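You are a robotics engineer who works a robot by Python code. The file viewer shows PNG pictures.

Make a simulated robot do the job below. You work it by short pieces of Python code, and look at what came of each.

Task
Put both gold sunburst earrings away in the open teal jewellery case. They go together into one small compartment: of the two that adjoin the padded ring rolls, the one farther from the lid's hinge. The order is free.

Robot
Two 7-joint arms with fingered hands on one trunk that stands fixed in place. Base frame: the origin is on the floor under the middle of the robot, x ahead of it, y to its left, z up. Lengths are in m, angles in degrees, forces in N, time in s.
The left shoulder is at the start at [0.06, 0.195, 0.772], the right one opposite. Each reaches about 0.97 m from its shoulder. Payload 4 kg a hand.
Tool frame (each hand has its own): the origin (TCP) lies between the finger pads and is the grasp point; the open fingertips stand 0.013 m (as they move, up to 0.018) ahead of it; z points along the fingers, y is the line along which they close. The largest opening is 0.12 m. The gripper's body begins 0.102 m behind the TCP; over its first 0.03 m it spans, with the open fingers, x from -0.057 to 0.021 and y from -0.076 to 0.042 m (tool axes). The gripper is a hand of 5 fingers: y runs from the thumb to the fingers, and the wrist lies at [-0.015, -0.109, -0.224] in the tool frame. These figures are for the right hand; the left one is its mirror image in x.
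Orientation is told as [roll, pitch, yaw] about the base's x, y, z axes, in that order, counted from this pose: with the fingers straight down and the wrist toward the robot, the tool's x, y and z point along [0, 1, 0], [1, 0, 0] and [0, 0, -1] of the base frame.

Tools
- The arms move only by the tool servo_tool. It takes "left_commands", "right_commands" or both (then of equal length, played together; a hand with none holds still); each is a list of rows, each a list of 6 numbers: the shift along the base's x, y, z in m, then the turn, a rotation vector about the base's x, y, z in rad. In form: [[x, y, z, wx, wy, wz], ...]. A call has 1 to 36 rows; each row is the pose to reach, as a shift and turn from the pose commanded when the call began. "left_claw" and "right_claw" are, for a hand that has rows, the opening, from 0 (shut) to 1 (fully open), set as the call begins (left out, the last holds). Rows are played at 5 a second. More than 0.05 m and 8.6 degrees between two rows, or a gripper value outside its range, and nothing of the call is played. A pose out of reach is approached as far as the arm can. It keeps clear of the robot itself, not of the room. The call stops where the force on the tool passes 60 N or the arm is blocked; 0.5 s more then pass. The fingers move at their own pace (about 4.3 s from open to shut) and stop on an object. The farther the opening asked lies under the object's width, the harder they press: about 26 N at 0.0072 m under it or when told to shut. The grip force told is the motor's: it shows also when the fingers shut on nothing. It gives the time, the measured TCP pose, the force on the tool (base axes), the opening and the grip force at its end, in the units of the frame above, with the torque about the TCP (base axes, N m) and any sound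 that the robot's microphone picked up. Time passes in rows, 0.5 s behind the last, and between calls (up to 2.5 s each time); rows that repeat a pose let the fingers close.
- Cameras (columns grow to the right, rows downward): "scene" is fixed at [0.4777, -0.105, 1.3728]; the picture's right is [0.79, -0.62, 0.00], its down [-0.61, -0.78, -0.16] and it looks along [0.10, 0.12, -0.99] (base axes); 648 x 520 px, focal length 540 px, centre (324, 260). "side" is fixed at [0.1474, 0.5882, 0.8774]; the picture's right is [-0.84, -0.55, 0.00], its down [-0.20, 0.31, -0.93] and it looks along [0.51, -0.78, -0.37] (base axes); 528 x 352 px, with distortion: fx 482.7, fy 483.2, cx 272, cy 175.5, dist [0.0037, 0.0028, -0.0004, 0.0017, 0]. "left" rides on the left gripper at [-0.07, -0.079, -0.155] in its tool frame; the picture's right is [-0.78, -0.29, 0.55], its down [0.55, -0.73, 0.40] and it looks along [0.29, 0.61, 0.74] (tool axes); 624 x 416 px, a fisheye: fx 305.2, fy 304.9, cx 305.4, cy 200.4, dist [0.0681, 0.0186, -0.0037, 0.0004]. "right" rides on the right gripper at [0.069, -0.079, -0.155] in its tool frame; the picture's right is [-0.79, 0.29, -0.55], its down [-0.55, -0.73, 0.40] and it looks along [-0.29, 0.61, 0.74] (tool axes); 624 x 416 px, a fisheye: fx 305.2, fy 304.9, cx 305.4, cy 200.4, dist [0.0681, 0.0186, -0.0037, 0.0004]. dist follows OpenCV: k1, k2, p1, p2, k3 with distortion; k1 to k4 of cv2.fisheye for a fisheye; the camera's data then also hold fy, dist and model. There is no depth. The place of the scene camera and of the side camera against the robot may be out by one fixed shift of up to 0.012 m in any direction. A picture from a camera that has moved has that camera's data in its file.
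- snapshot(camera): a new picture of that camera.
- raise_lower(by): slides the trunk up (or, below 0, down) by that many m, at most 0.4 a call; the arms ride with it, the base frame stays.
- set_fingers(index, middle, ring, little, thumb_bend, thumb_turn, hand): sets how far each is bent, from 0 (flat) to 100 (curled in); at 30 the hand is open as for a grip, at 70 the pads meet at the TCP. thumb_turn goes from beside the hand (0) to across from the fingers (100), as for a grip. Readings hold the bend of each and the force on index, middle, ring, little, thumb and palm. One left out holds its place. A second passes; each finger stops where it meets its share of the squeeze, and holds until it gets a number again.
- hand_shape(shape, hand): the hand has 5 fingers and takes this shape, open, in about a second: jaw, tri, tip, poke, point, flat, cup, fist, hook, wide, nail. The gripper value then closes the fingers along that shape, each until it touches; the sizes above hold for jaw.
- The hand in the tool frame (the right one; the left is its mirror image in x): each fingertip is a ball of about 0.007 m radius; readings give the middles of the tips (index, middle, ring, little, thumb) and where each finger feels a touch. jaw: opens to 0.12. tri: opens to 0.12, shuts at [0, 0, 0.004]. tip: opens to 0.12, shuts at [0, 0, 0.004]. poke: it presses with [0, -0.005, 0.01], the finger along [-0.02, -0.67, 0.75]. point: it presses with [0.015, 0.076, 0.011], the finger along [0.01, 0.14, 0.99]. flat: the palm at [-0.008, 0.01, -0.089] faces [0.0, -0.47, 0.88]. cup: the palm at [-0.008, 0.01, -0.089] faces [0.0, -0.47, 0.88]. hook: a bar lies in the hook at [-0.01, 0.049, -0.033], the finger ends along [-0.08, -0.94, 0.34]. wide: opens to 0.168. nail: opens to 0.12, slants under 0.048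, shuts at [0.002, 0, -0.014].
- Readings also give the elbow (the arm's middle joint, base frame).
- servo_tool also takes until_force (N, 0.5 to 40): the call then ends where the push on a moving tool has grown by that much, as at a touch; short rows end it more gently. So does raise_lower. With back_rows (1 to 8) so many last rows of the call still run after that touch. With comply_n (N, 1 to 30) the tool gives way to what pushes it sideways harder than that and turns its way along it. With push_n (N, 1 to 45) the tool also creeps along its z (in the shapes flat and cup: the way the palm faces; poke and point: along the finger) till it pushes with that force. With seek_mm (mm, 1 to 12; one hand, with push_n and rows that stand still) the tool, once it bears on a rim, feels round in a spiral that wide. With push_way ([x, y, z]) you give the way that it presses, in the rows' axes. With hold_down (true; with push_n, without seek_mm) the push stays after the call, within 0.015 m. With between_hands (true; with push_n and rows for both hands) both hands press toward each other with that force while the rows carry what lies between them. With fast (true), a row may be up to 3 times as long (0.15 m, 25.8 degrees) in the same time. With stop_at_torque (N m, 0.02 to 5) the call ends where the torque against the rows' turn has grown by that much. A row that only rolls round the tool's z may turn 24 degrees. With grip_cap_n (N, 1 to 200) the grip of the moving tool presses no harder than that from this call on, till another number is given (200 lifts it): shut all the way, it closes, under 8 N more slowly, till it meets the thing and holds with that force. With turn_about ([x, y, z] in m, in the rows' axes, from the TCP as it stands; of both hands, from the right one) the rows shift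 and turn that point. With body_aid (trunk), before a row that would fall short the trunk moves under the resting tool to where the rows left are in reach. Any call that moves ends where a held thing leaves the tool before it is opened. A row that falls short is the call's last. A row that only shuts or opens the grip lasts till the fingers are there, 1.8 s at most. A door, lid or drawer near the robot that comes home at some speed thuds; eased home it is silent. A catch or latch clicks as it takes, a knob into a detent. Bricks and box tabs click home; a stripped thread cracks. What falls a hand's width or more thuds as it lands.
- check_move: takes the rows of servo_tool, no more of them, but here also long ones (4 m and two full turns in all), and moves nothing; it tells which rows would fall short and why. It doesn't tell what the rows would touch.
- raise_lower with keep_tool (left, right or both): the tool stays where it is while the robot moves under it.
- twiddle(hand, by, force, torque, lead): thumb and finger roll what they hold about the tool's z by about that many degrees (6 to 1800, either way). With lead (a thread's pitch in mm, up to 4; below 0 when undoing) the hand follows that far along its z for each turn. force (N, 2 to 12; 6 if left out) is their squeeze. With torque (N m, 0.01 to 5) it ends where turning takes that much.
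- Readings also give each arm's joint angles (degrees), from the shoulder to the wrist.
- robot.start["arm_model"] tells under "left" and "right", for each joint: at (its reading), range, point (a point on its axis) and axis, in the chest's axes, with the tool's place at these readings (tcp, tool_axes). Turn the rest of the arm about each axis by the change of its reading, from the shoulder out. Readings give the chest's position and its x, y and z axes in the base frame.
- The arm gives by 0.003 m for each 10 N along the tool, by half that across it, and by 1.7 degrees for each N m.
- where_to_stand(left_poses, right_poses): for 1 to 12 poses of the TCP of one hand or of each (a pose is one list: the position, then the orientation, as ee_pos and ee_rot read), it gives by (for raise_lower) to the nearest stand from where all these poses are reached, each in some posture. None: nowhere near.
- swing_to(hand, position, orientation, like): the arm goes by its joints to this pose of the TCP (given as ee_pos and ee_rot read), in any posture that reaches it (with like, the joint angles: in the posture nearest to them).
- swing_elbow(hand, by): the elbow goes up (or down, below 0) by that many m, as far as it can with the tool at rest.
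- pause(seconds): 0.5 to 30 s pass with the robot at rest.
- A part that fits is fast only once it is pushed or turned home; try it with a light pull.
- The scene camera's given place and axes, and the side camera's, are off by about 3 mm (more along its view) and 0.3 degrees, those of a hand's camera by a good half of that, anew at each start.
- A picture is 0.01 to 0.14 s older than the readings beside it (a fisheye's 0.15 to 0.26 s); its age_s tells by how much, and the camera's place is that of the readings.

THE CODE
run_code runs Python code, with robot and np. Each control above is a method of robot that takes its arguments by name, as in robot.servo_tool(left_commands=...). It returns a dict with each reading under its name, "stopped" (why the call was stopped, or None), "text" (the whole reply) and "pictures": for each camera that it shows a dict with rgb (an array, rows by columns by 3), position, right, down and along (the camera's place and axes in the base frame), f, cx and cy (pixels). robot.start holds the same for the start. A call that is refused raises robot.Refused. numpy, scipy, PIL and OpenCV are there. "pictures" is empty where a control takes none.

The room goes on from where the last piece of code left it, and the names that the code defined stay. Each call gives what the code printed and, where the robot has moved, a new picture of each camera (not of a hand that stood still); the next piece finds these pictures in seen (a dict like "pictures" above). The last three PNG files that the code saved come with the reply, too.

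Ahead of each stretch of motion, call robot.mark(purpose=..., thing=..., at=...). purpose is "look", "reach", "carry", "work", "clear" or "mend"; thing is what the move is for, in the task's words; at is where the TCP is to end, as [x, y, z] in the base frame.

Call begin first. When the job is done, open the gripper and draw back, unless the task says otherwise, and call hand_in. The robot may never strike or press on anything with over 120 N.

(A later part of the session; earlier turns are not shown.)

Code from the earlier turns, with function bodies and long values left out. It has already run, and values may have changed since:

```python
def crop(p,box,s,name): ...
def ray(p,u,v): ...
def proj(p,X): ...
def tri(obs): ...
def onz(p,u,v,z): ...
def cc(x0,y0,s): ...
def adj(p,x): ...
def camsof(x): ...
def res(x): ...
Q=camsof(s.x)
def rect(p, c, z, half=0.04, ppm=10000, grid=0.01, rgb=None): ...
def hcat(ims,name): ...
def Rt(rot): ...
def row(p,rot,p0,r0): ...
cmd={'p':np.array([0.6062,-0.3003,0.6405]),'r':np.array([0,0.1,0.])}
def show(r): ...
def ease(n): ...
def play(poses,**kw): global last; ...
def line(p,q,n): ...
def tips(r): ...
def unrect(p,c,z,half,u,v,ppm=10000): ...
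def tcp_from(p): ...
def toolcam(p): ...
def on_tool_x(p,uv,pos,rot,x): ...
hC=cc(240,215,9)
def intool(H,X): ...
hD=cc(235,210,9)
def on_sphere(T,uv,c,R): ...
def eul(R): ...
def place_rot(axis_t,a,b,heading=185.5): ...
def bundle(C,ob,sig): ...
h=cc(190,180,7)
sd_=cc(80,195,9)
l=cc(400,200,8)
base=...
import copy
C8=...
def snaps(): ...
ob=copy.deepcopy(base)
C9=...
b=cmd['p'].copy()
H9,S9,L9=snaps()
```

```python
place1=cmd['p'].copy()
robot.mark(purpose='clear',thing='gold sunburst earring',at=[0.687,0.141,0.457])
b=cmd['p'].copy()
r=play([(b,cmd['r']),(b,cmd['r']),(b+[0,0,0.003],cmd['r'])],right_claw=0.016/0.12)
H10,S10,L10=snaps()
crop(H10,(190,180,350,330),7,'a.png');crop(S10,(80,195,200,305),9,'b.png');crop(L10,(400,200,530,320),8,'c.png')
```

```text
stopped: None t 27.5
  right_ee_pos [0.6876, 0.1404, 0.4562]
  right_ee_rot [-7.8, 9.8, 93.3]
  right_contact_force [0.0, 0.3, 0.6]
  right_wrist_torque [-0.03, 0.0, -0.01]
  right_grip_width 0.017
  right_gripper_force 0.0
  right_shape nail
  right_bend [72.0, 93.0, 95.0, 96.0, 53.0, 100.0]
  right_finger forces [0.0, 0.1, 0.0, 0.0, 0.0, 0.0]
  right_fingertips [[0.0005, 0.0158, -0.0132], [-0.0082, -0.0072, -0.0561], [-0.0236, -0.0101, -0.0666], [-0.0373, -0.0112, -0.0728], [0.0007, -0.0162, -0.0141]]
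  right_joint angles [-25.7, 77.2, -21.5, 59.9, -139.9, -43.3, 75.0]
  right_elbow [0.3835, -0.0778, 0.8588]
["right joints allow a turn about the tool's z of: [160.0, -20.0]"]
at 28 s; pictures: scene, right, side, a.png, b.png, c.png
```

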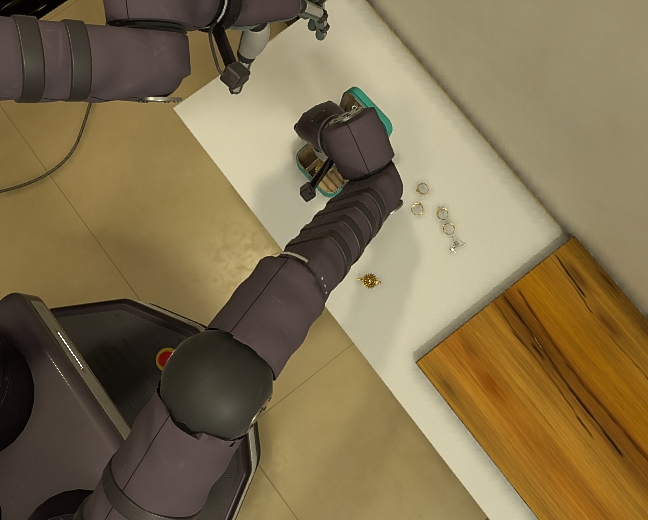

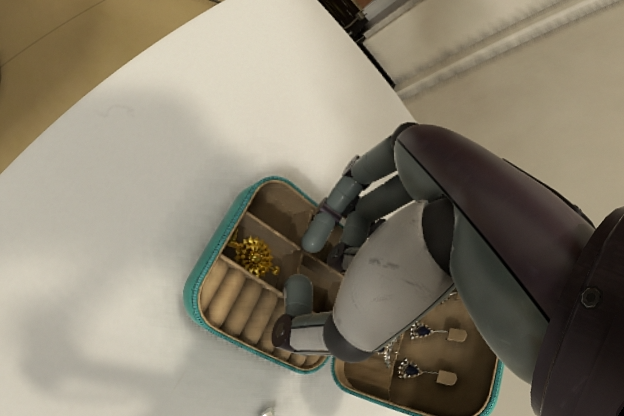

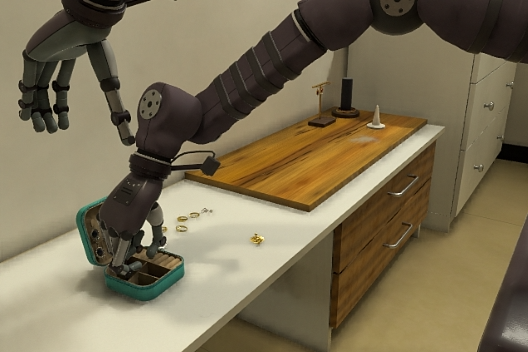

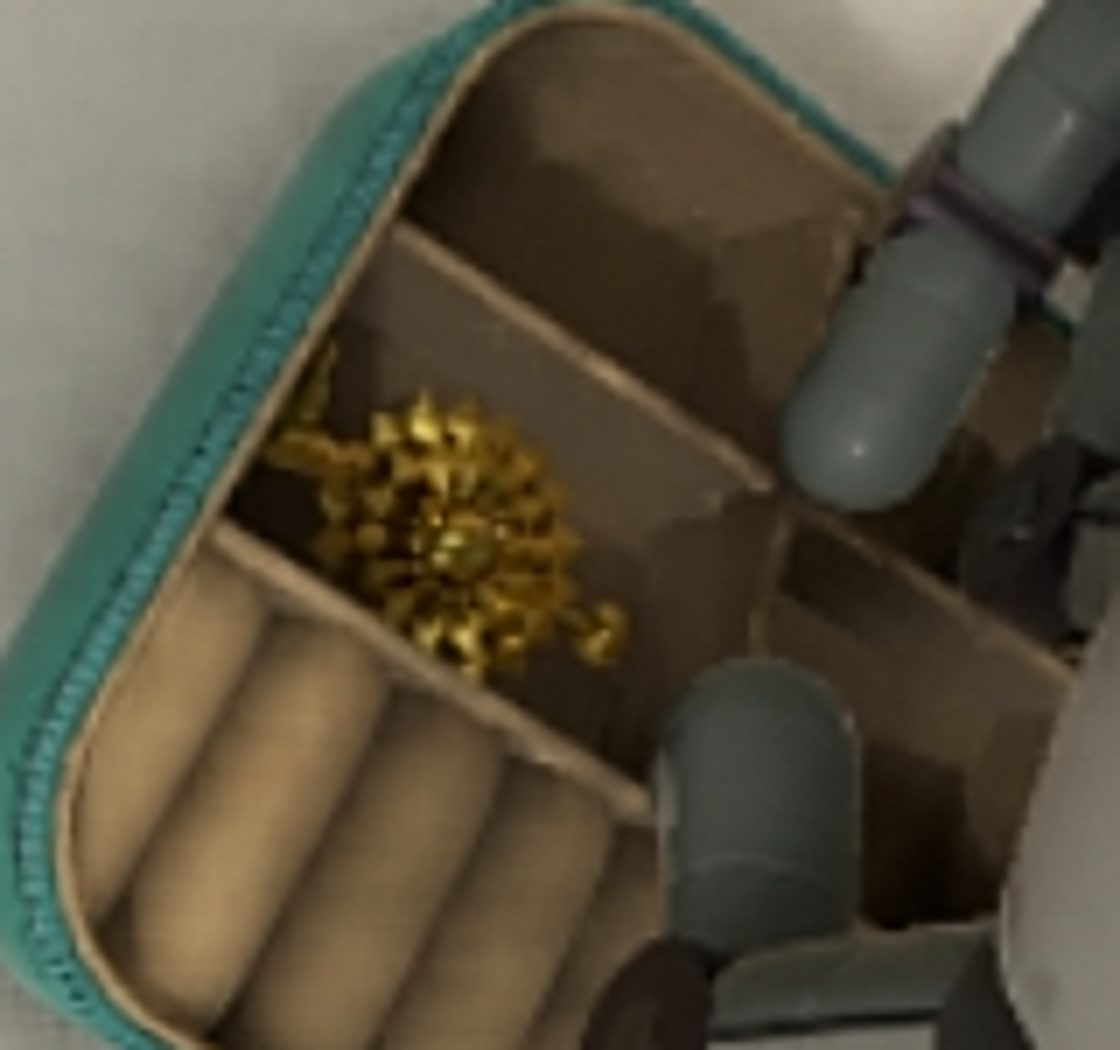

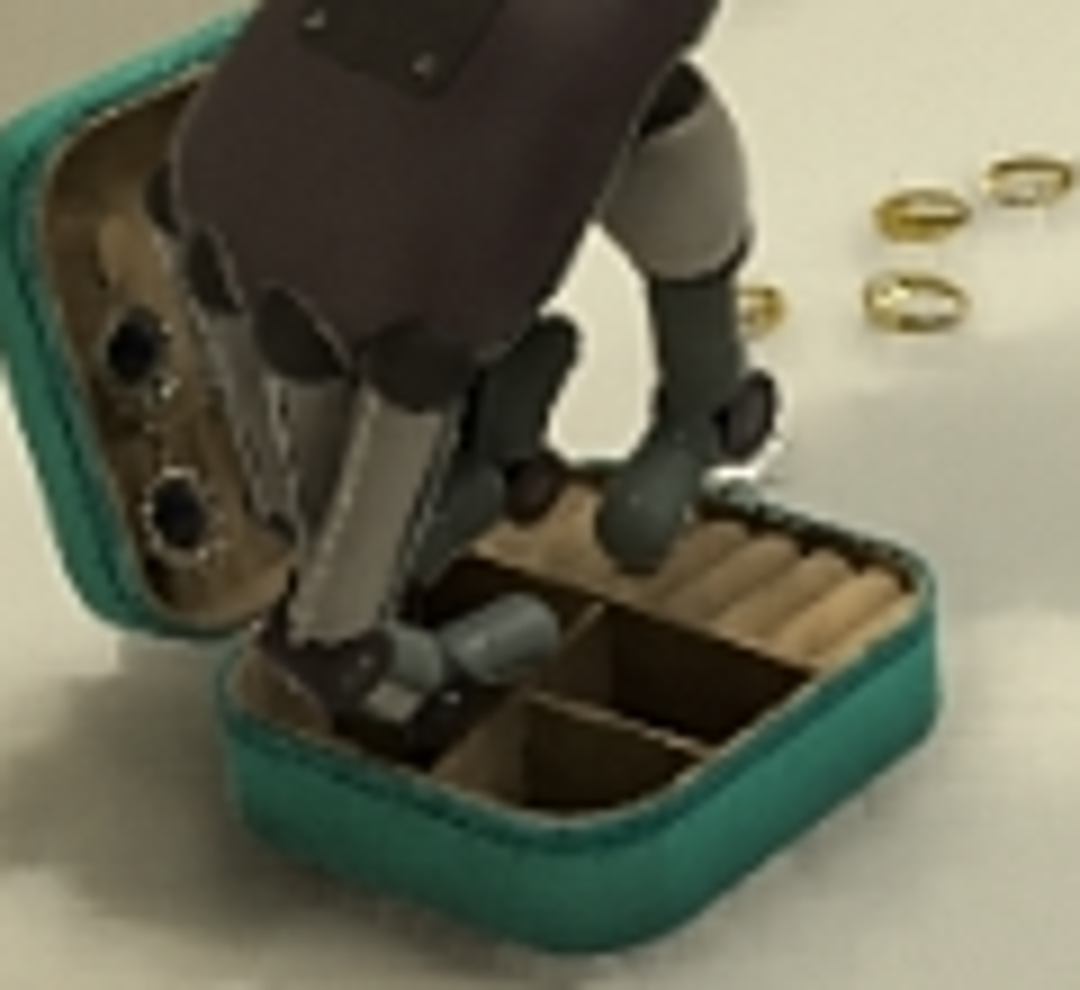

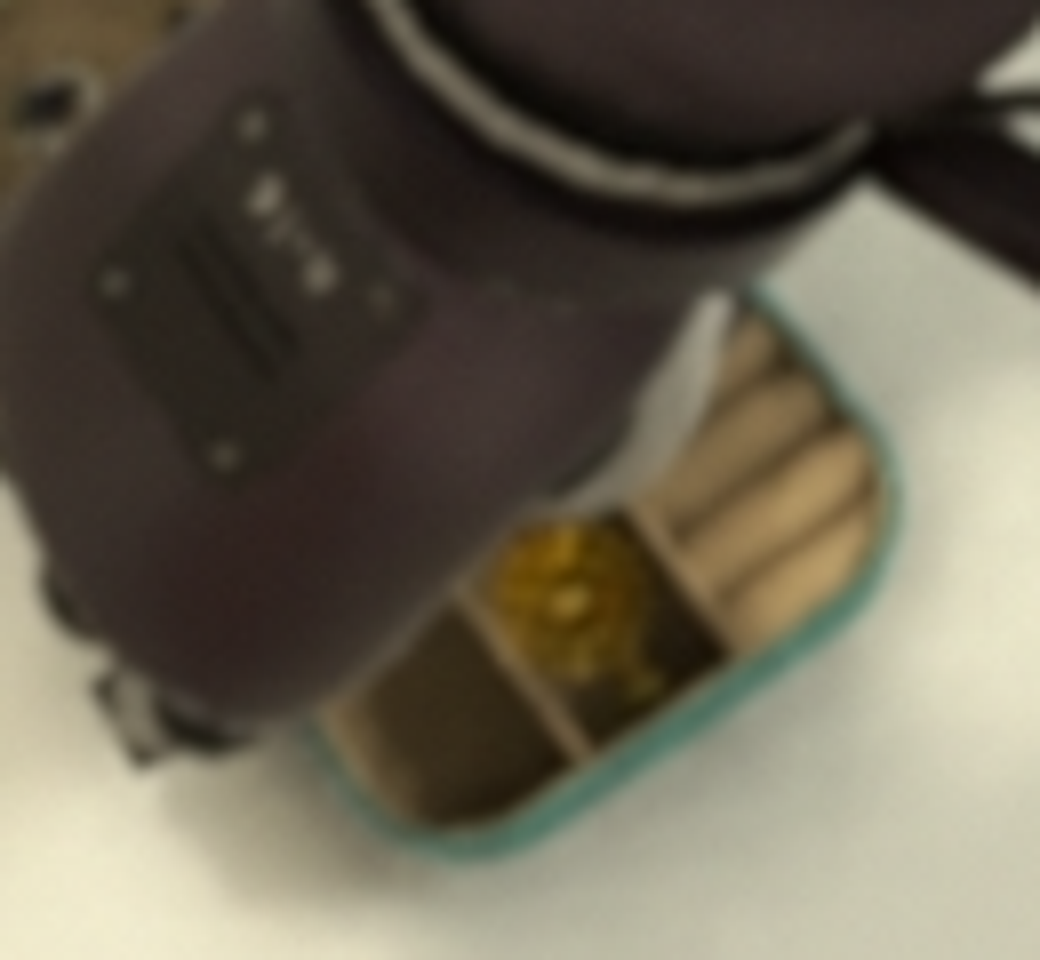

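```python
def bez(P0,P1,P2,P3,r0,r1,n):
    P0,P1,P2,P3,r0,r1=[np.array(a,float) for a in(P0,P1,P2,P3,r0,r1)];o=[]
    for u in np.arange(1,n+1)/n:
        t=0.6*u+0.4*u*u*(3-2*u)
        o.append(((1-t)**3*P0+3*t*(1-t)**2*P1+3*t*t*(1-t)*P2+t**3*P3,r0+(r1-r0)*t*t*(3-2*t)))
    return o
g=np.array([0.6272,-0.0849,0.4275])
poses=bez(cmd['p'],cmd['p']+[0,0,0.04],g+[0,0,0.065],g,cmd['r'],[0,0,41.5],18)
print(np.array([p for p,q in poses]).round(3))
c=robot.check_move(right_commands=[[float(a) for a in row(p,q,cmd['p'],cmd['r'])] for p,q in poses])['text'];print(c)
if c.startswith('every'):
    robot.mark(purpose='reach',thing='second gold sunburst earring',at=[0.627,-0.085,0.421])
    r=play(poses)
    H11=robot.snapshot(camera='right')['pictures']['right'];print(tcp_from(H11))
    S11=robot.snapshot(camera='side')['pictures']['side']
    crop(H11,(240,215,350,325),9,'a.png');crop(S11,(210,190,300,260),10,'b.png')
```

```text
[[ 0.688  0.139  0.462]
 [ 0.687  0.136  0.467]
 [ 0.685  0.13   0.471]
 [ 0.683  0.12   0.476]
 [ 0.679  0.107  0.479]
 [ 0.675  0.09   0.482]
 [ 0.669  0.071  0.483]
 [ 0.664  0.05   0.483]
 [ 0.658  0.028  0.482]
 [ 0.652  0.005  0.48 ]
 [ 0.646 -0.016  0.476]
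 [ 0.641 -0.035  0.471]
 [ 0.636 -0.052  0.464]
 [ 0.633 -0.065  0.457]
 [ 0.63  -0.075  0.45 ]
 [ 0.628 -0.081  0.442]
 [ 0.627 -0.084  0.434]
 [ 0.627 -0.085  0.428]]
every row is in reach
right fingertips at the last pose, as now bent (base frame): [[0.638, -0.073, 0.439], [0.626, -0.095, 0.482], [0.635, -0.109, 0.492], [0.643, -0.119, 0.499], [0.614, -0.094, 0.44]]
stopped: None t 31.6
  right_ee_pos [0.626, -0.0847, 0.4258]
  right_ee_rot [0.0, 0.0, 41.6]
  right_contact_force [-0.3, 0.0, -0.1]
  right_wrist_torque [0.01, -0.01, 0.01]
  right_grip_width 0.017
  right_gripper_force 0.1
  right_shape nail
  right_bend [72.0, 93.0, 95.0, 96.0, 53.0, 100.0]
  right_finger forces [0.1, 0.1, 0.0, 0.0, 0.1, 0.1]
  right_fingertips [[0.0005, 0.0158, -0.0132], [-0.0082, -0.0072, -0.0561], [-0.0236, -0.0101, -0.0666], [-0.0373, -0.0112, -0.0728], [0.0007, -0.0162, -0.0141]]
  right_joint angles [29.4, 59.1, 27.9, 109.4, -136.7, 13.8, 69.6]
  right_elbow [0.348, -0.3798, 0.8645]
["right joints allow a turn about the tool's z of: [150.0, -300.0]"]
(array([ 0.62736578, -0.08556079,  0.42677507]), array([-2.61262700e-03, -1.06788063e-01,  4.15291128e+01]))
at 32 s; pictures: scene, right, side, a.png, b.png
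```

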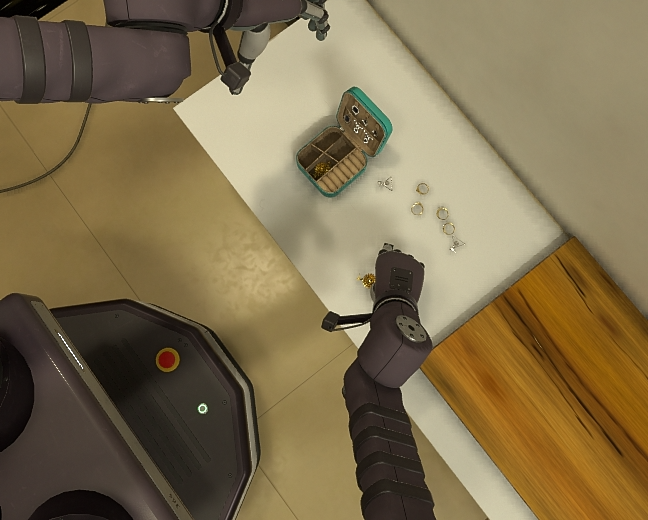

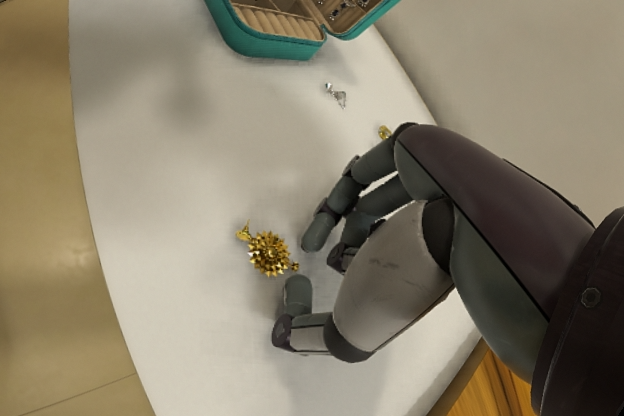

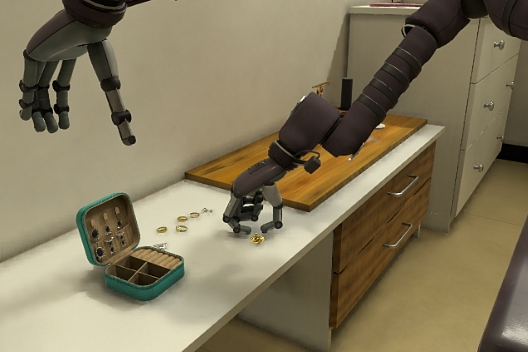

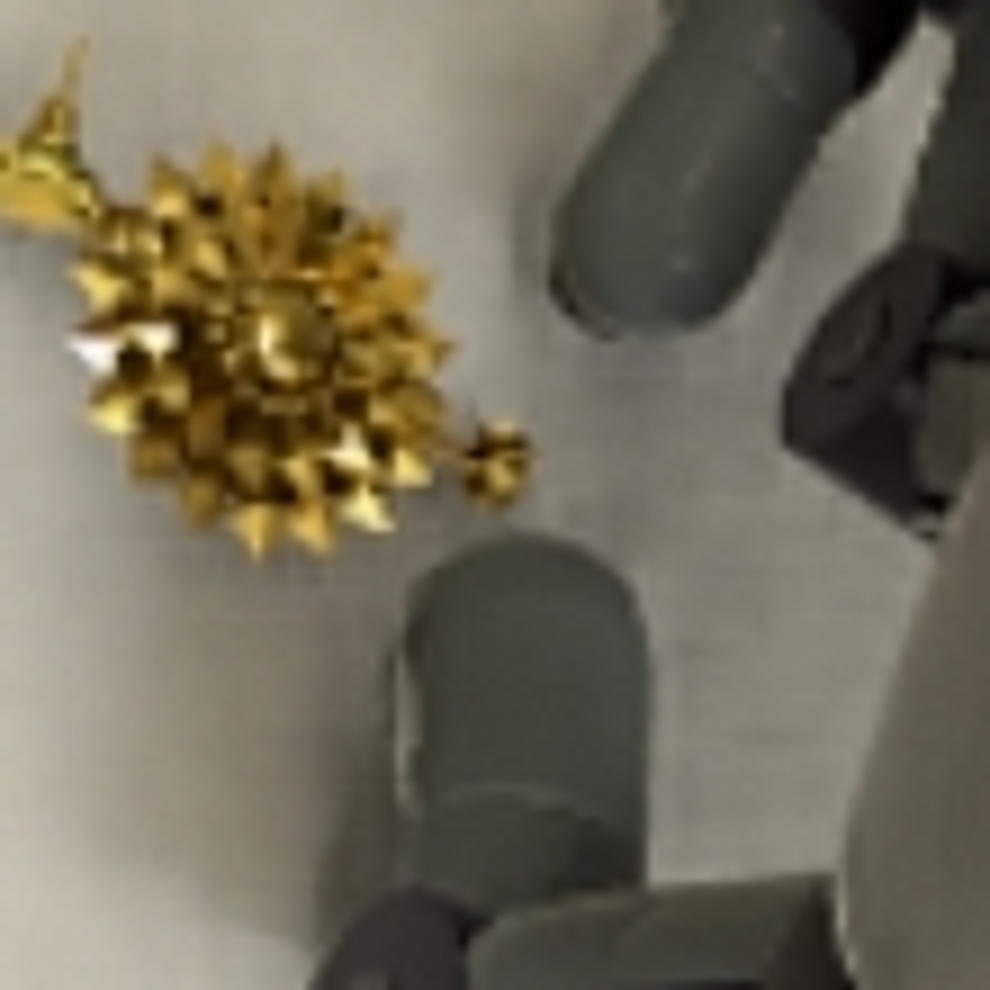

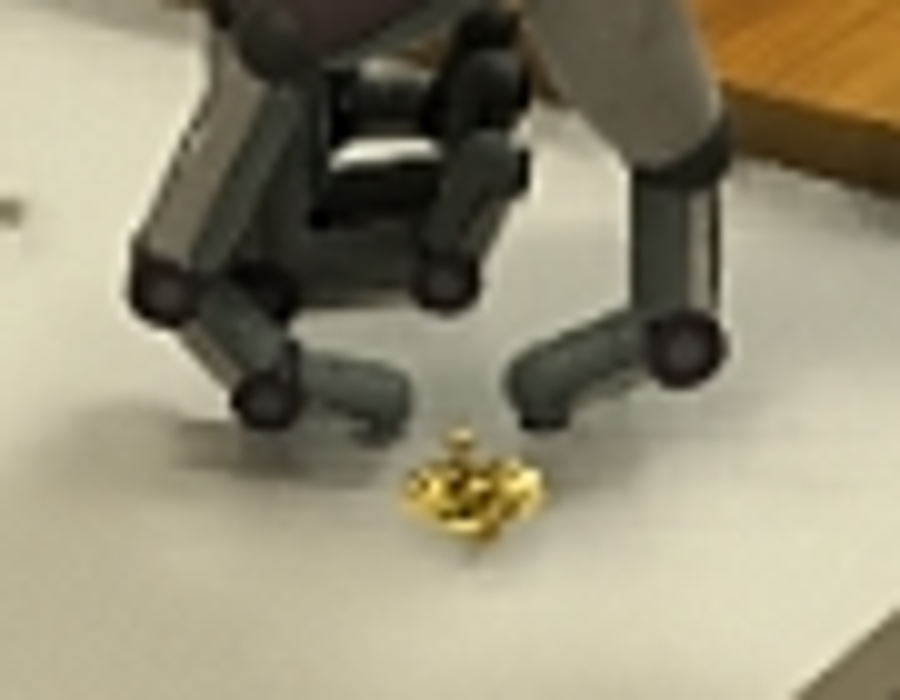

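```python
B=onz(H11,*hC(497,464),0.4306);print(intool(H11,B).round(4))
tp=cmd['p']+Rt(cmd['r'])@np.array([0,0,0.001])
r=play([(tp,cmd['r'])]*6,push_n=3)
if r['right_contact_force'][2]>1.5:
    r=play([(cmd['p'],cmd['r'])]*4,push_n=3,grip_cap_n=5,right_claw=0.0)
H12=robot.snapshot(camera='right')['pictures']['right'];print(tcp_from(H12))
crop(H12,(235,210,345,320),9,'a.png')
crop(robot.snapshot(camera='side')['pictures']['side'],(210,190,300,260),10,'b.png')
```

```text
[ 0.0025 -0.0009 -0.0038]
stopped: None t 33.5
  right_ee_pos [0.6265, -0.085, 0.4203]
  right_ee_rot [0.0, -0.2, 41.5]
  right_contact_force [0.7, -0.5, 4.7]
  right_mean force [-0.22, -0.08, 2.32]
  right_wrist_torque [-0.02, 0.01, 0.01]
  right_grip_width 0.017
  right_gripper_force 0.0
  right_shape nail
  right_bend [72.0, 93.0, 95.0, 96.0, 54.0, 100.0]
  right_finger forces [2.7, 0.0, 0.0, 0.1, 3.1, 0.0]
  right_fingertips [[0.0022, 0.0149, -0.0133], [-0.0082, -0.0072, -0.0561], [-0.0236, -0.0101, -0.0666], [-0.0373, -0.0112, -0.0728], [0.0007, -0.0162, -0.0141]]
  right_touch [[0.0052, 0.0119, -0.0062], None, None, None, [-0.001, -0.0129, -0.007]]
  right_joint angles [30.2, 60.2, 28.4, 109.0, -137.6, 14.4, 69.5]
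  right_elbow [0.347, -0.381, 0.8576]
["right joints allow a turn about the tool's z of: [150.0, -300.0]"]
stopped: None t 35.5
  right_ee_pos [0.6264, -0.0845, 0.42]
  right_ee_rot [-0.1, -0.1, 41.6]
  right_contact_force [-0.4, -0.6, 2.2]
  right_mean force [-0.12, 0.19, 2.98]
  right_wrist_torque [0.01, -0.01, -0.01]
  right_grip_width 0.0016
  right_gripper_force 5.0
  right_shape nail
  right_bend [75.0, 99.0, 100.0, 100.0, 53.0, 100.0]
  right_finger forces [5.3, 0.1, 0.1, 0.0, 4.2, 0.1]
  right_fingertips [[0.0033, 0.0051, -0.0132], [-0.0087, -0.0069, -0.0687], [-0.024, -0.008, -0.0761], [-0.037, -0.0082, -0.0825], [0.0018, -0.0103, -0.0147]]
  right_touch [[0.0031, 0.0031, -0.0088], None, None, None, [0.0032, -0.0054, -0.01]]
  right_joint angles [30.0, 60.2, 28.3, 109.0, -137.4, 14.3, 69.4]
  right_elbow [0.3485, -0.3832, 0.8606]
["right joints allow a turn about the tool's z of: [150.0, -300.0]"]
(array([ 0.62690811, -0.08545402,  0.42027418]), array([-0.0553873 , -0.12859328, 41.45915711]))
at 36 s; pictures: scene, right, side, a.png, b.png
```

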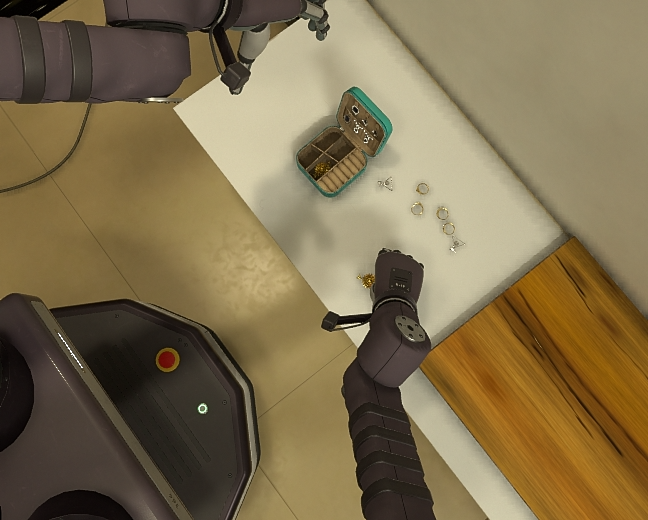

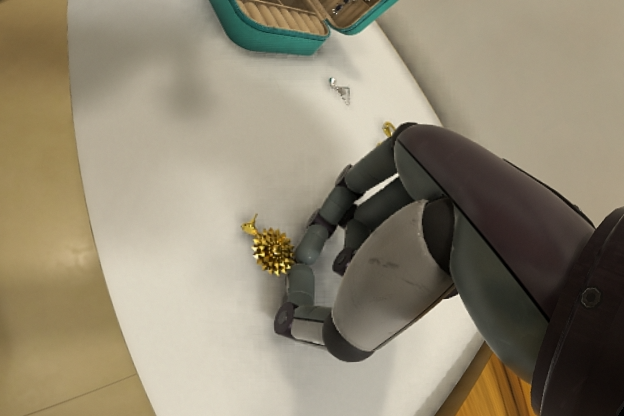

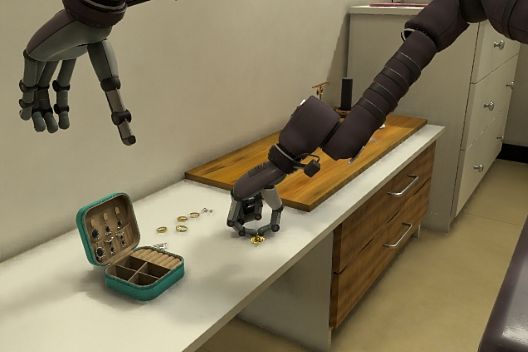

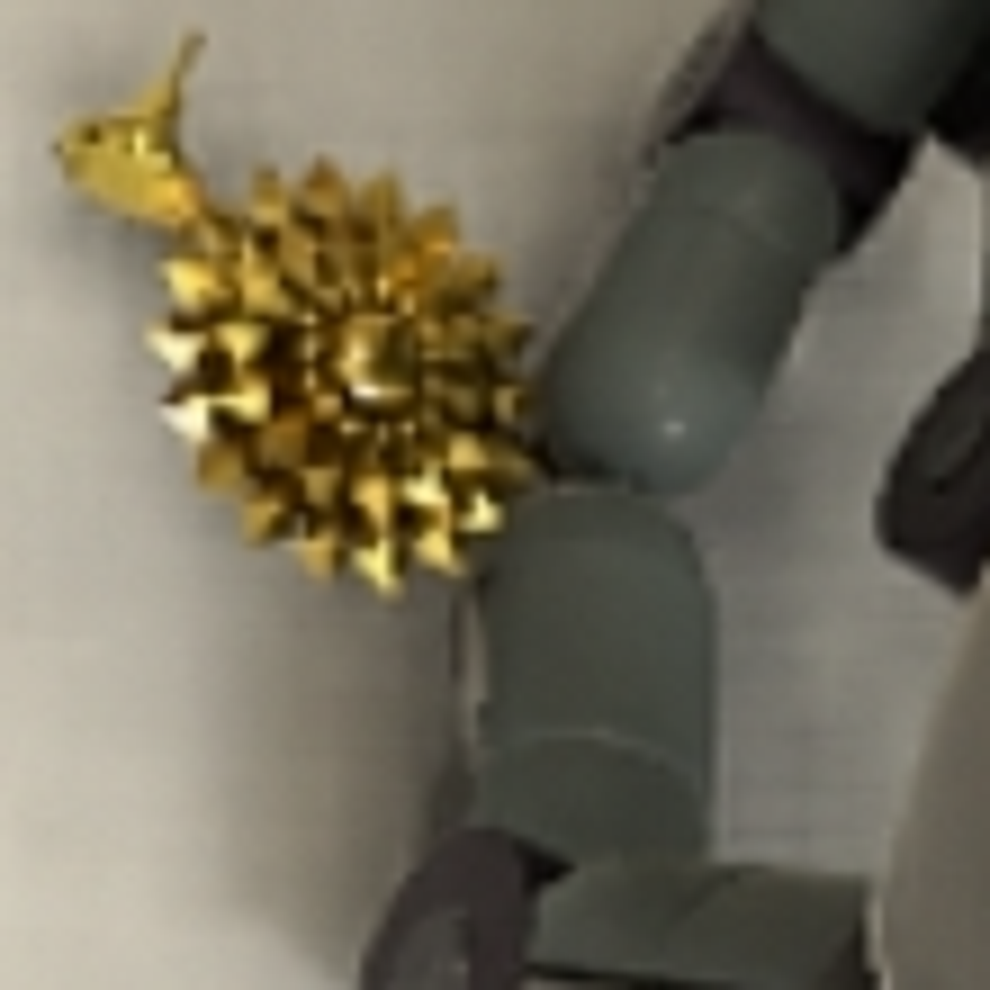

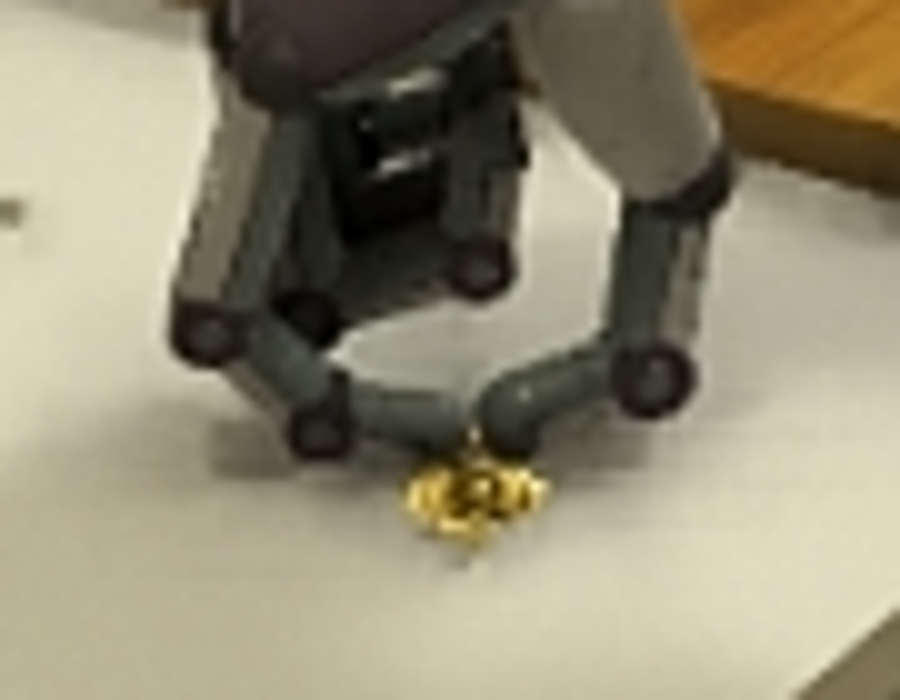

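```python
cmd['p']=np.array([0.6272,-0.0849,0.4205])
robot.mark(purpose='carry',thing='second gold sunburst earring',at=[0.687,0.141,0.454])
b=cmd['p'].copy()
r=play([(b+[0,0,z],cmd['r']) for z in(0.004,0.011,0.019,0.027,0.033)])
H13=robot.snapshot(camera='right')['pictures']['right'];print(tcp_from(H13))
S13=robot.snapshot(camera='side')['pictures']['side']
crop(H13,(235,210,345,320),9,'a.png');crop(S13,(210,180,300,250),10,'b.png')
```

```text
stopped: None t 37.1
  right_ee_pos [0.6266, -0.085, 0.4503]
  right_ee_rot [0.1, -0.1, 41.4]
  right_contact_force [-0.5, 0.0, 0.4]
  right_wrist_torque [-0.02, -0.01, -0.02]
  right_grip_width 0.0009
  right_gripper_force 4.8
  right_shape nail
  right_bend [75.0, 100.0, 100.0, 100.0, 54.0, 100.0]
  right_finger forces [4.0, 0.0, 0.0, 0.0, 3.9, 0.1]
  right_fingertips [[0.0033, 0.0051, -0.0132], [-0.0074, -0.0056, -0.0677], [-0.0235, -0.0073, -0.0773], [-0.037, -0.0087, -0.0834], [0.0018, -0.0103, -0.0147]]
  right_touch [[0.002, 0.0, -0.0083], None, None, None, [0.0022, -0.0047, -0.0099]]
  right_joint angles [27.5, 54.9, 27.1, 111.1, -132.5, 12.3, 68.6]
  right_elbow [0.3402, -0.3722, 0.8912]
["right joints allow a turn about the tool's z of: [140.0, -300.0]"]
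(array([ 0.62635412, -0.08598094,  0.45187985]), array([-0.10032527, -0.15943871, 41.52087868]))
at 37 s; pictures: scene, right, side, a.png, b.png
```

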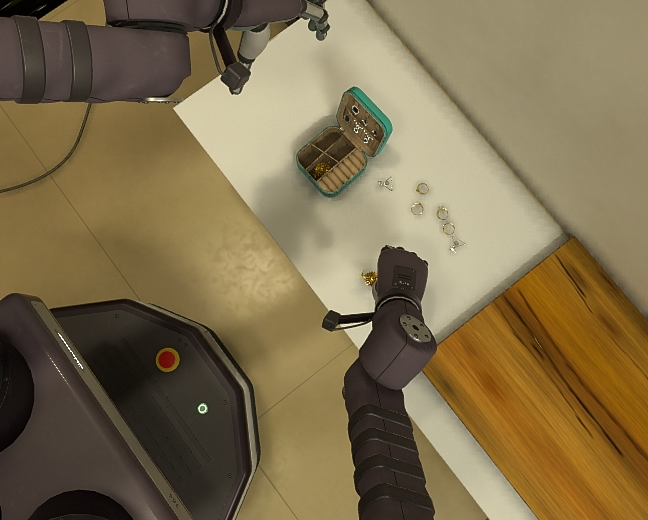

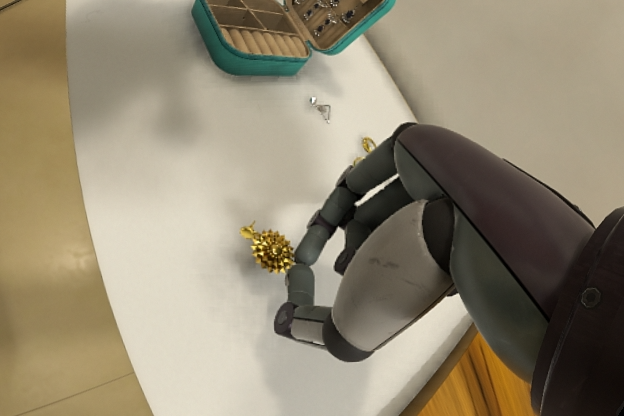

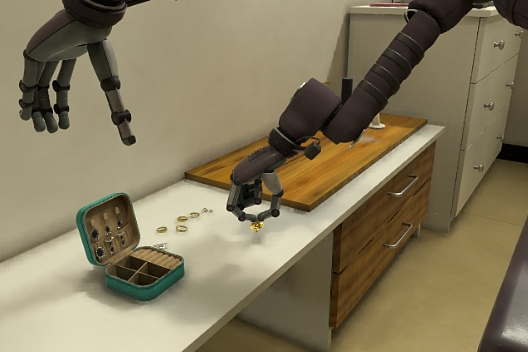

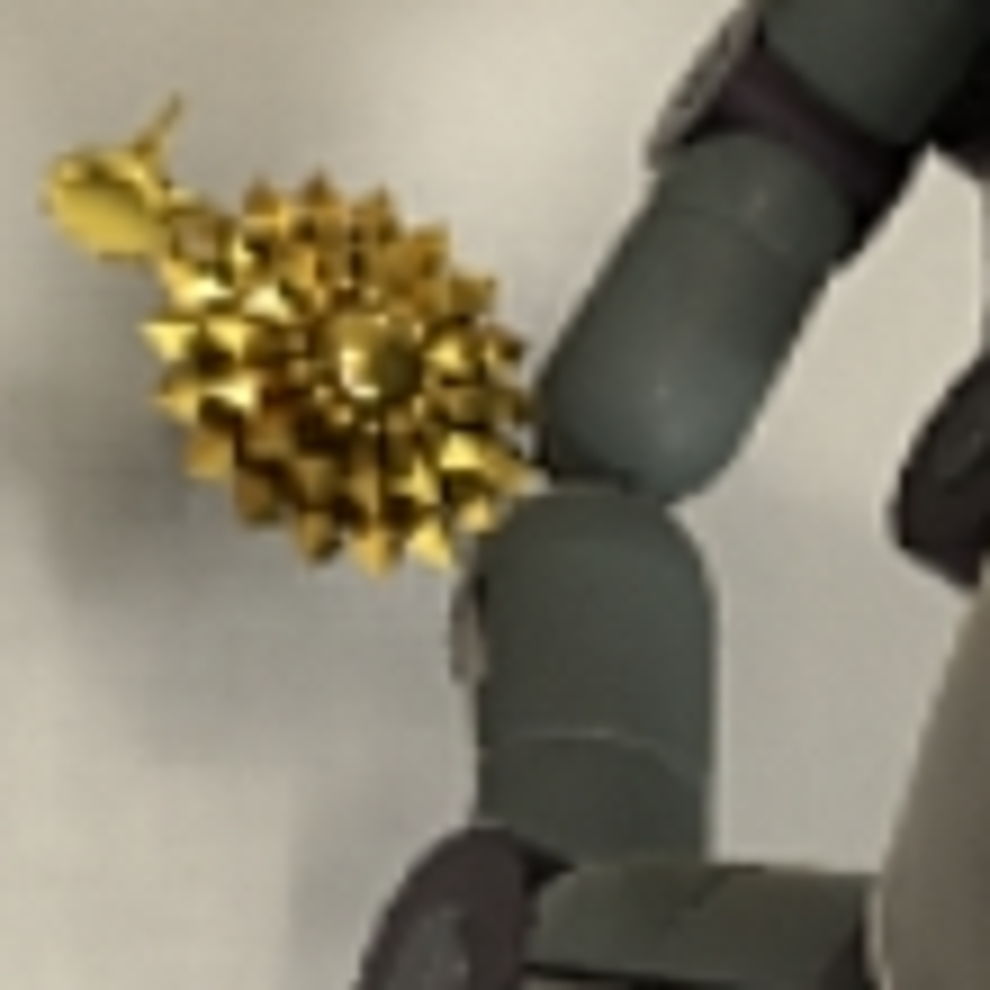

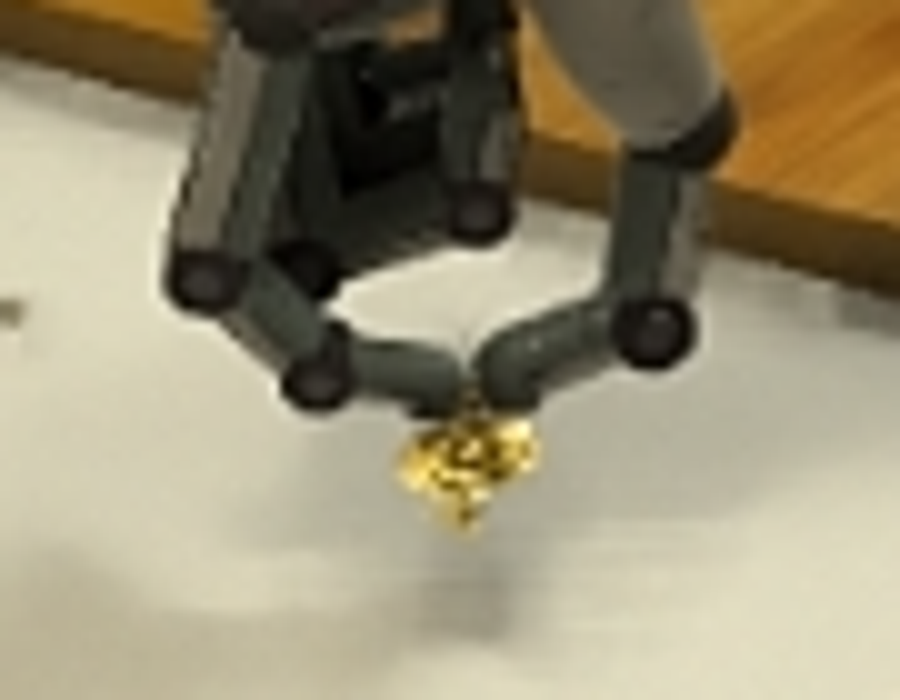

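```python
c4=cc(210,180,10);E={}
for nm,a,b_ in(('disc',(343,375),(470,455)),('stud',(106,205),(462,512))):
    X,e=tri([(H13,*hD(*a)),(Q['side'],*c4(*b_))]);E[nm]=intool(H13,X);print(nm,X.round(4),np.round(e,4),E[nm].round(4))
e_b=np.array([0.002,-0.0025,-0.0088]);e_d=E['disc'];e_s=E['stud']
Rp=place_rot(e_s-e_b,7,15);rp=eul(Rp);print(rp,Rp@(e_s-e_b),Rp@(e_s-e_d))
ph=np.array([0.6685,0.1368,0.486])-Rp@e_d;print(ph,ph+Rp@e_b,ph+Rp@e_s)
poses=[]
for t in ease(16):
    p=cmd['p']+(ph-cmd['p'])*t;p[2]=cmd['p'][2]+(ph[2]-cmd['p'][2])*(1-(1-t)**2)
    poses.append((p,cmd['r']+(rp-cmd['r'])*t))
c=robot.check_move(right_commands=[[float(a) for a in row(p,q,cmd['p'],cmd['r'])] for p,q in poses+[(ph-[0,0,0.03],rp)]])['text'];print(c)
if c.startswith('every') and 88<rp[2]<106 and (ph+Rp@e_s)[2]>0.474:
    robot.mark(purpose='carry',thing='second gold sunburst earring',at=[float(a) for a in (ph-[0,0,0.029]).round(4)])
    r=play(poses)
    H14,S14,L14=snaps();print(tcp_from(H14))
    crop(H14,(190,180,350,330),7,'a.png');crop(S14,(80,195,200,305),9,'b.png');crop(L14,(400,200,530,320),8,'c.png')
```

```text
disc [ 0.6129 -0.072   0.4569] [0. 0.] [ 0.0193 -0.0008 -0.0051]
stud [ 0.6034 -0.0564  0.4543] [0.0005 0.0005] [ 0.0373  0.0025 -0.0025]
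[-15.           7.         100.92011892] [-0.03250222 -0.00312961 -0.01569915] [-0.01684863 -0.00086997 -0.00747989]
[0.68800104 0.1413383  0.48599158] [0.68415358 0.13905963 0.49421926] [0.65165137 0.13593003 0.47852011]
every row is in reach
right fingertips at the last pose, as now bent (base frame): [[0.679, 0.147, 0.466], [0.677, 0.142, 0.522], [0.689, 0.145, 0.535], [0.7, 0.147, 0.544], [0.683, 0.133, 0.469]]
stopped: None t 40.8
  right_ee_pos [0.6878, 0.1417, 0.4844]
  right_ee_rot [-15.0, 6.9, 101.0]
  right_contact_force [-0.2, -0.4, 1.0]
  right_wrist_torque [-0.03, 0.0, 0.01]
  right_grip_width 0.0
  right_gripper_force 5.5
  right_shape nail
  right_bend [75.0, 100.0, 100.0, 100.0, 55.0, 100.0]
  right_finger forces [4.2, 0.0, 0.0, 0.0, 4.2, 0.0]
  right_fingertips [[0.0027, 0.005, -0.0135], [-0.0074, -0.0056, -0.0677], [-0.0235, -0.0073, -0.0773], [-0.037, -0.0087, -0.0834], [0.0013, -0.0098, -0.0138]]
  right_touch [[0.001, 0.0, -0.0081], None, None, None, [0.0018, -0.005, -0.0084]]
  right_joint angles [-24.1, 70.3, -16.1, 69.8, -137.2, -38.0, 58.1]
  right_elbow [0.3787, -0.1005, 0.8986]
["right joints allow a turn about the tool's z of: [150.0, -30.0]"]
(array([0.68668962, 0.14195438, 0.48537944]), array([-15.02849386,   6.81755443, 100.94048366]))
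at 41 s; pictures: scene, right, side, a.png, b.png, c.png
```

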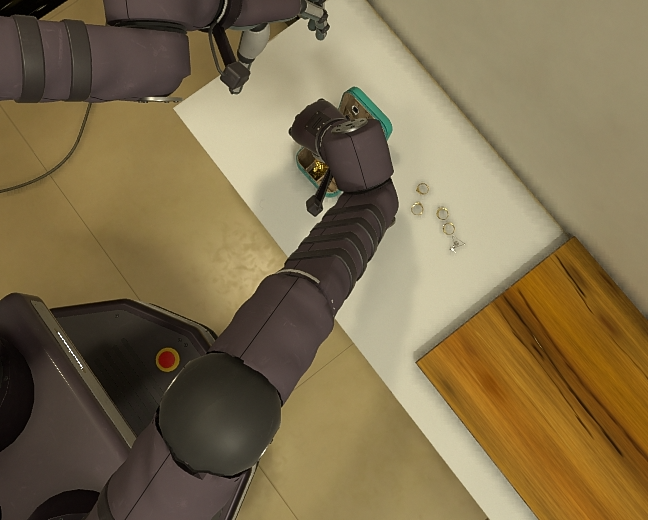

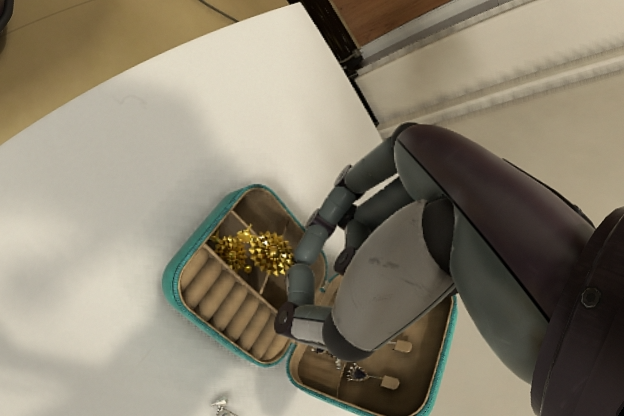

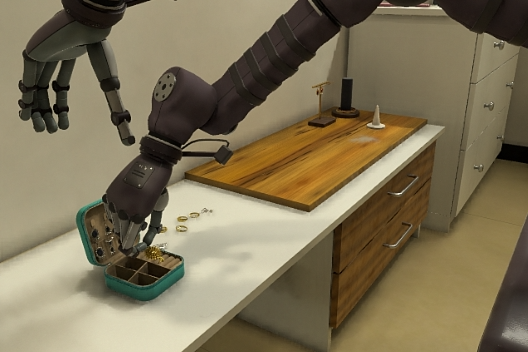

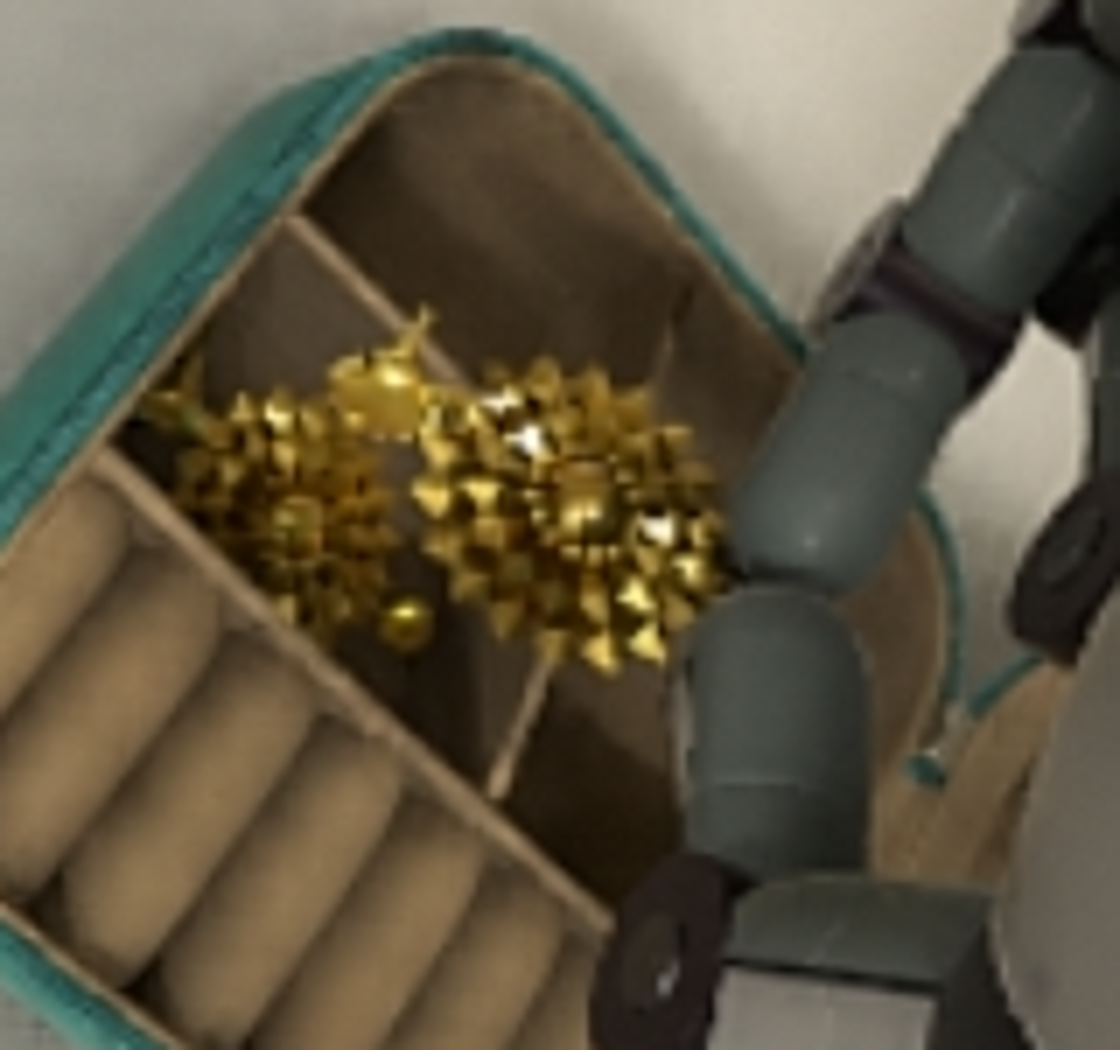

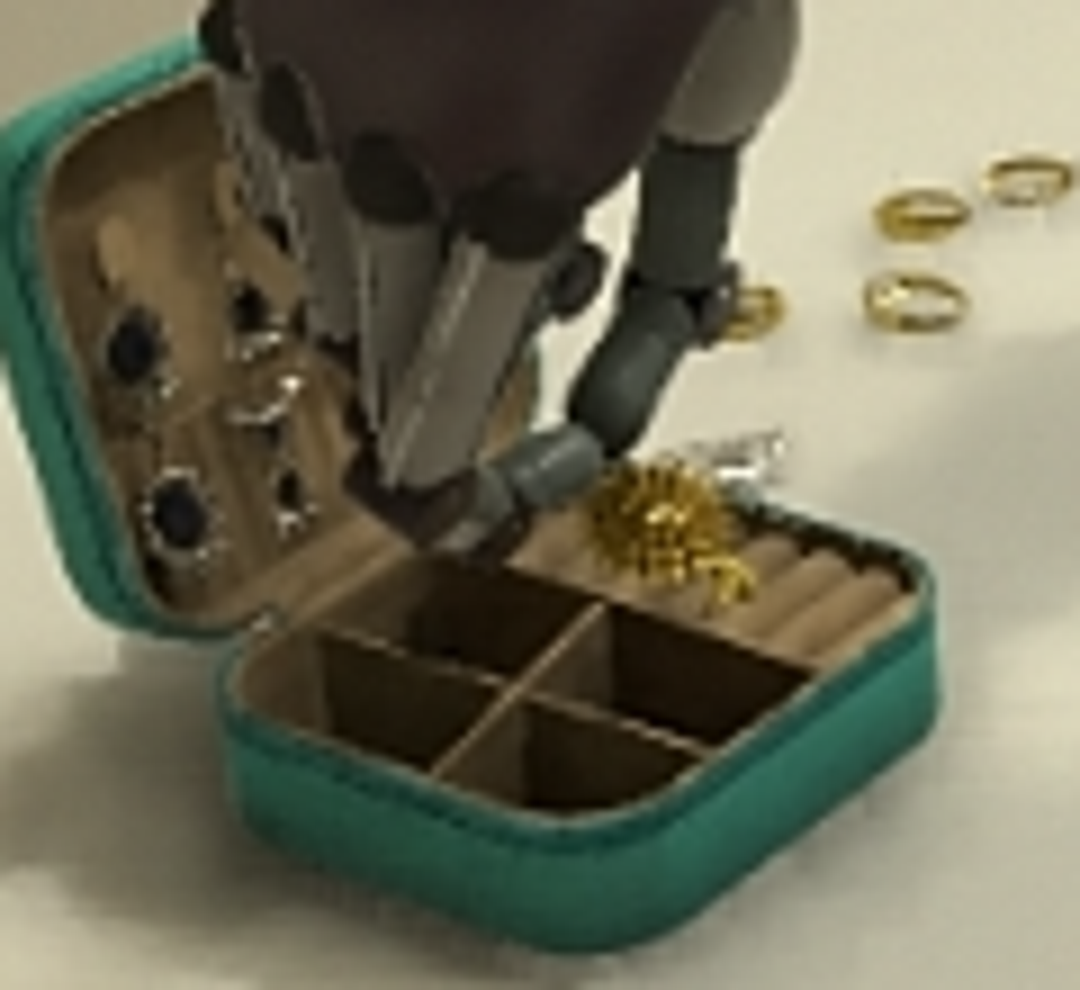

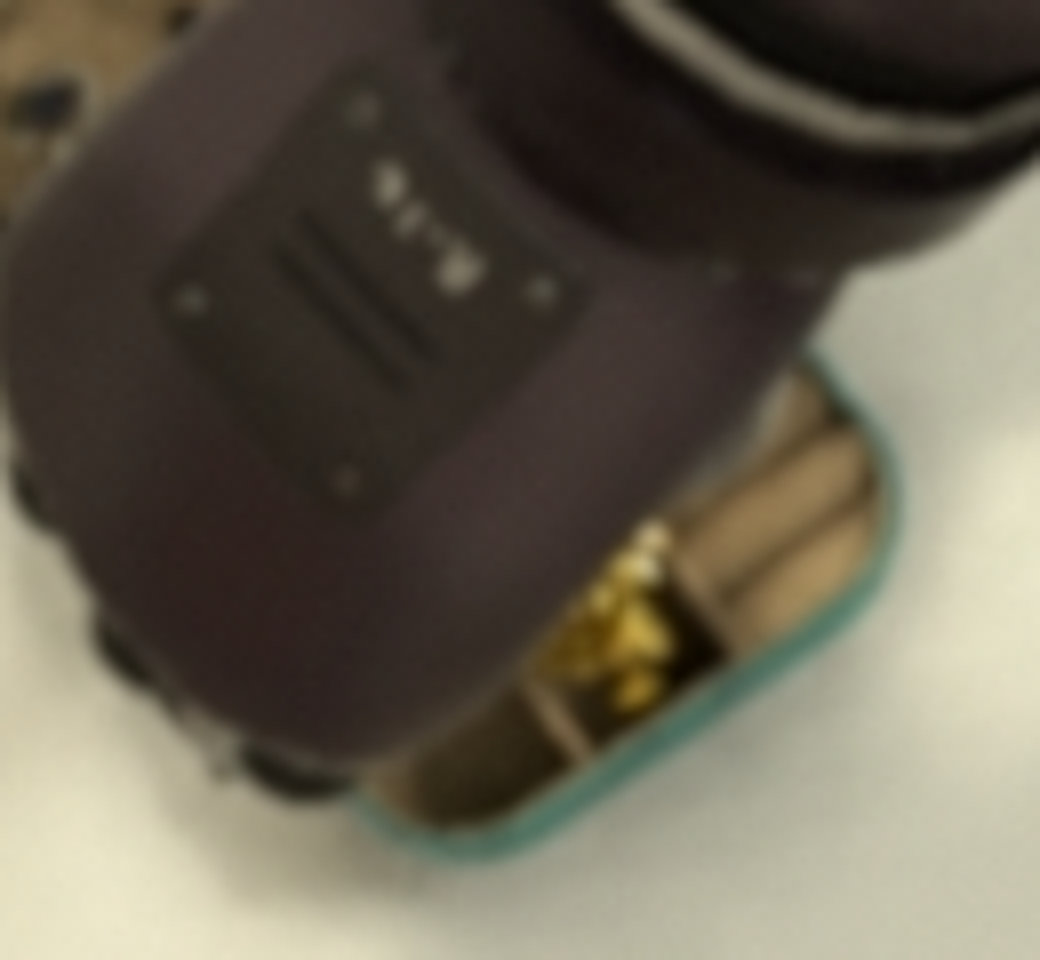

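```python
ob=copy.deepcopy(base)
ob['f_roll'].update(h=h(95,452),l=l(737,657));ob['f_mid'].update(h=h(291,217),l=l(592,757));ob['c_roll'].update(h=h(487,820))
ob['disc']=dict(h=h(577,512),side=sd_(664,520))
ob['stud']=dict(h=h(377,392),side=sd_(731,580),l=l(645,622))
fixed=lambda H,L:{'scene':C8['scene'],'left0':C8['left0'],'side':C8['side'],'h':H,'l':dict(C8['l'],rgb=L['rgb'])}
sg={'scene':.0005,'left0':.0005,'side':.0005,'h':.002,'l':.0005}
C14,X14=bundle(fixed(H14,L14),ob,sg)
print(tips(r))
```

```text
cost 12.483432268264385
[[ 0.      0.     -0.    ]
 [ 0.     -0.0001  0.0001]
 [-0.     -0.      0.0001]
 [ 0.0011  0.0028 -0.0016]
 [-0.0001 -0.0001 -0.    ]]
cross [0.6852 0.1549 0.4583]
c_roll [0.6941 0.1251 0.4585]
f_roll [0.6428 0.1217 0.458 ]
f_mid [0.6409 0.1492 0.4591]
c_left [0.6772 0.1812 0.4586]
h_roll [0.7342 0.1281 0.4591]
disc [0.6649 0.1356 0.4904]
stud [0.6495 0.1335 0.4815]
[[0.68058002 0.14686365 0.49605112]
 [0.68461982 0.13276091 0.49847655]]
at 41 s; pictures: none, as the robot has not moved
```

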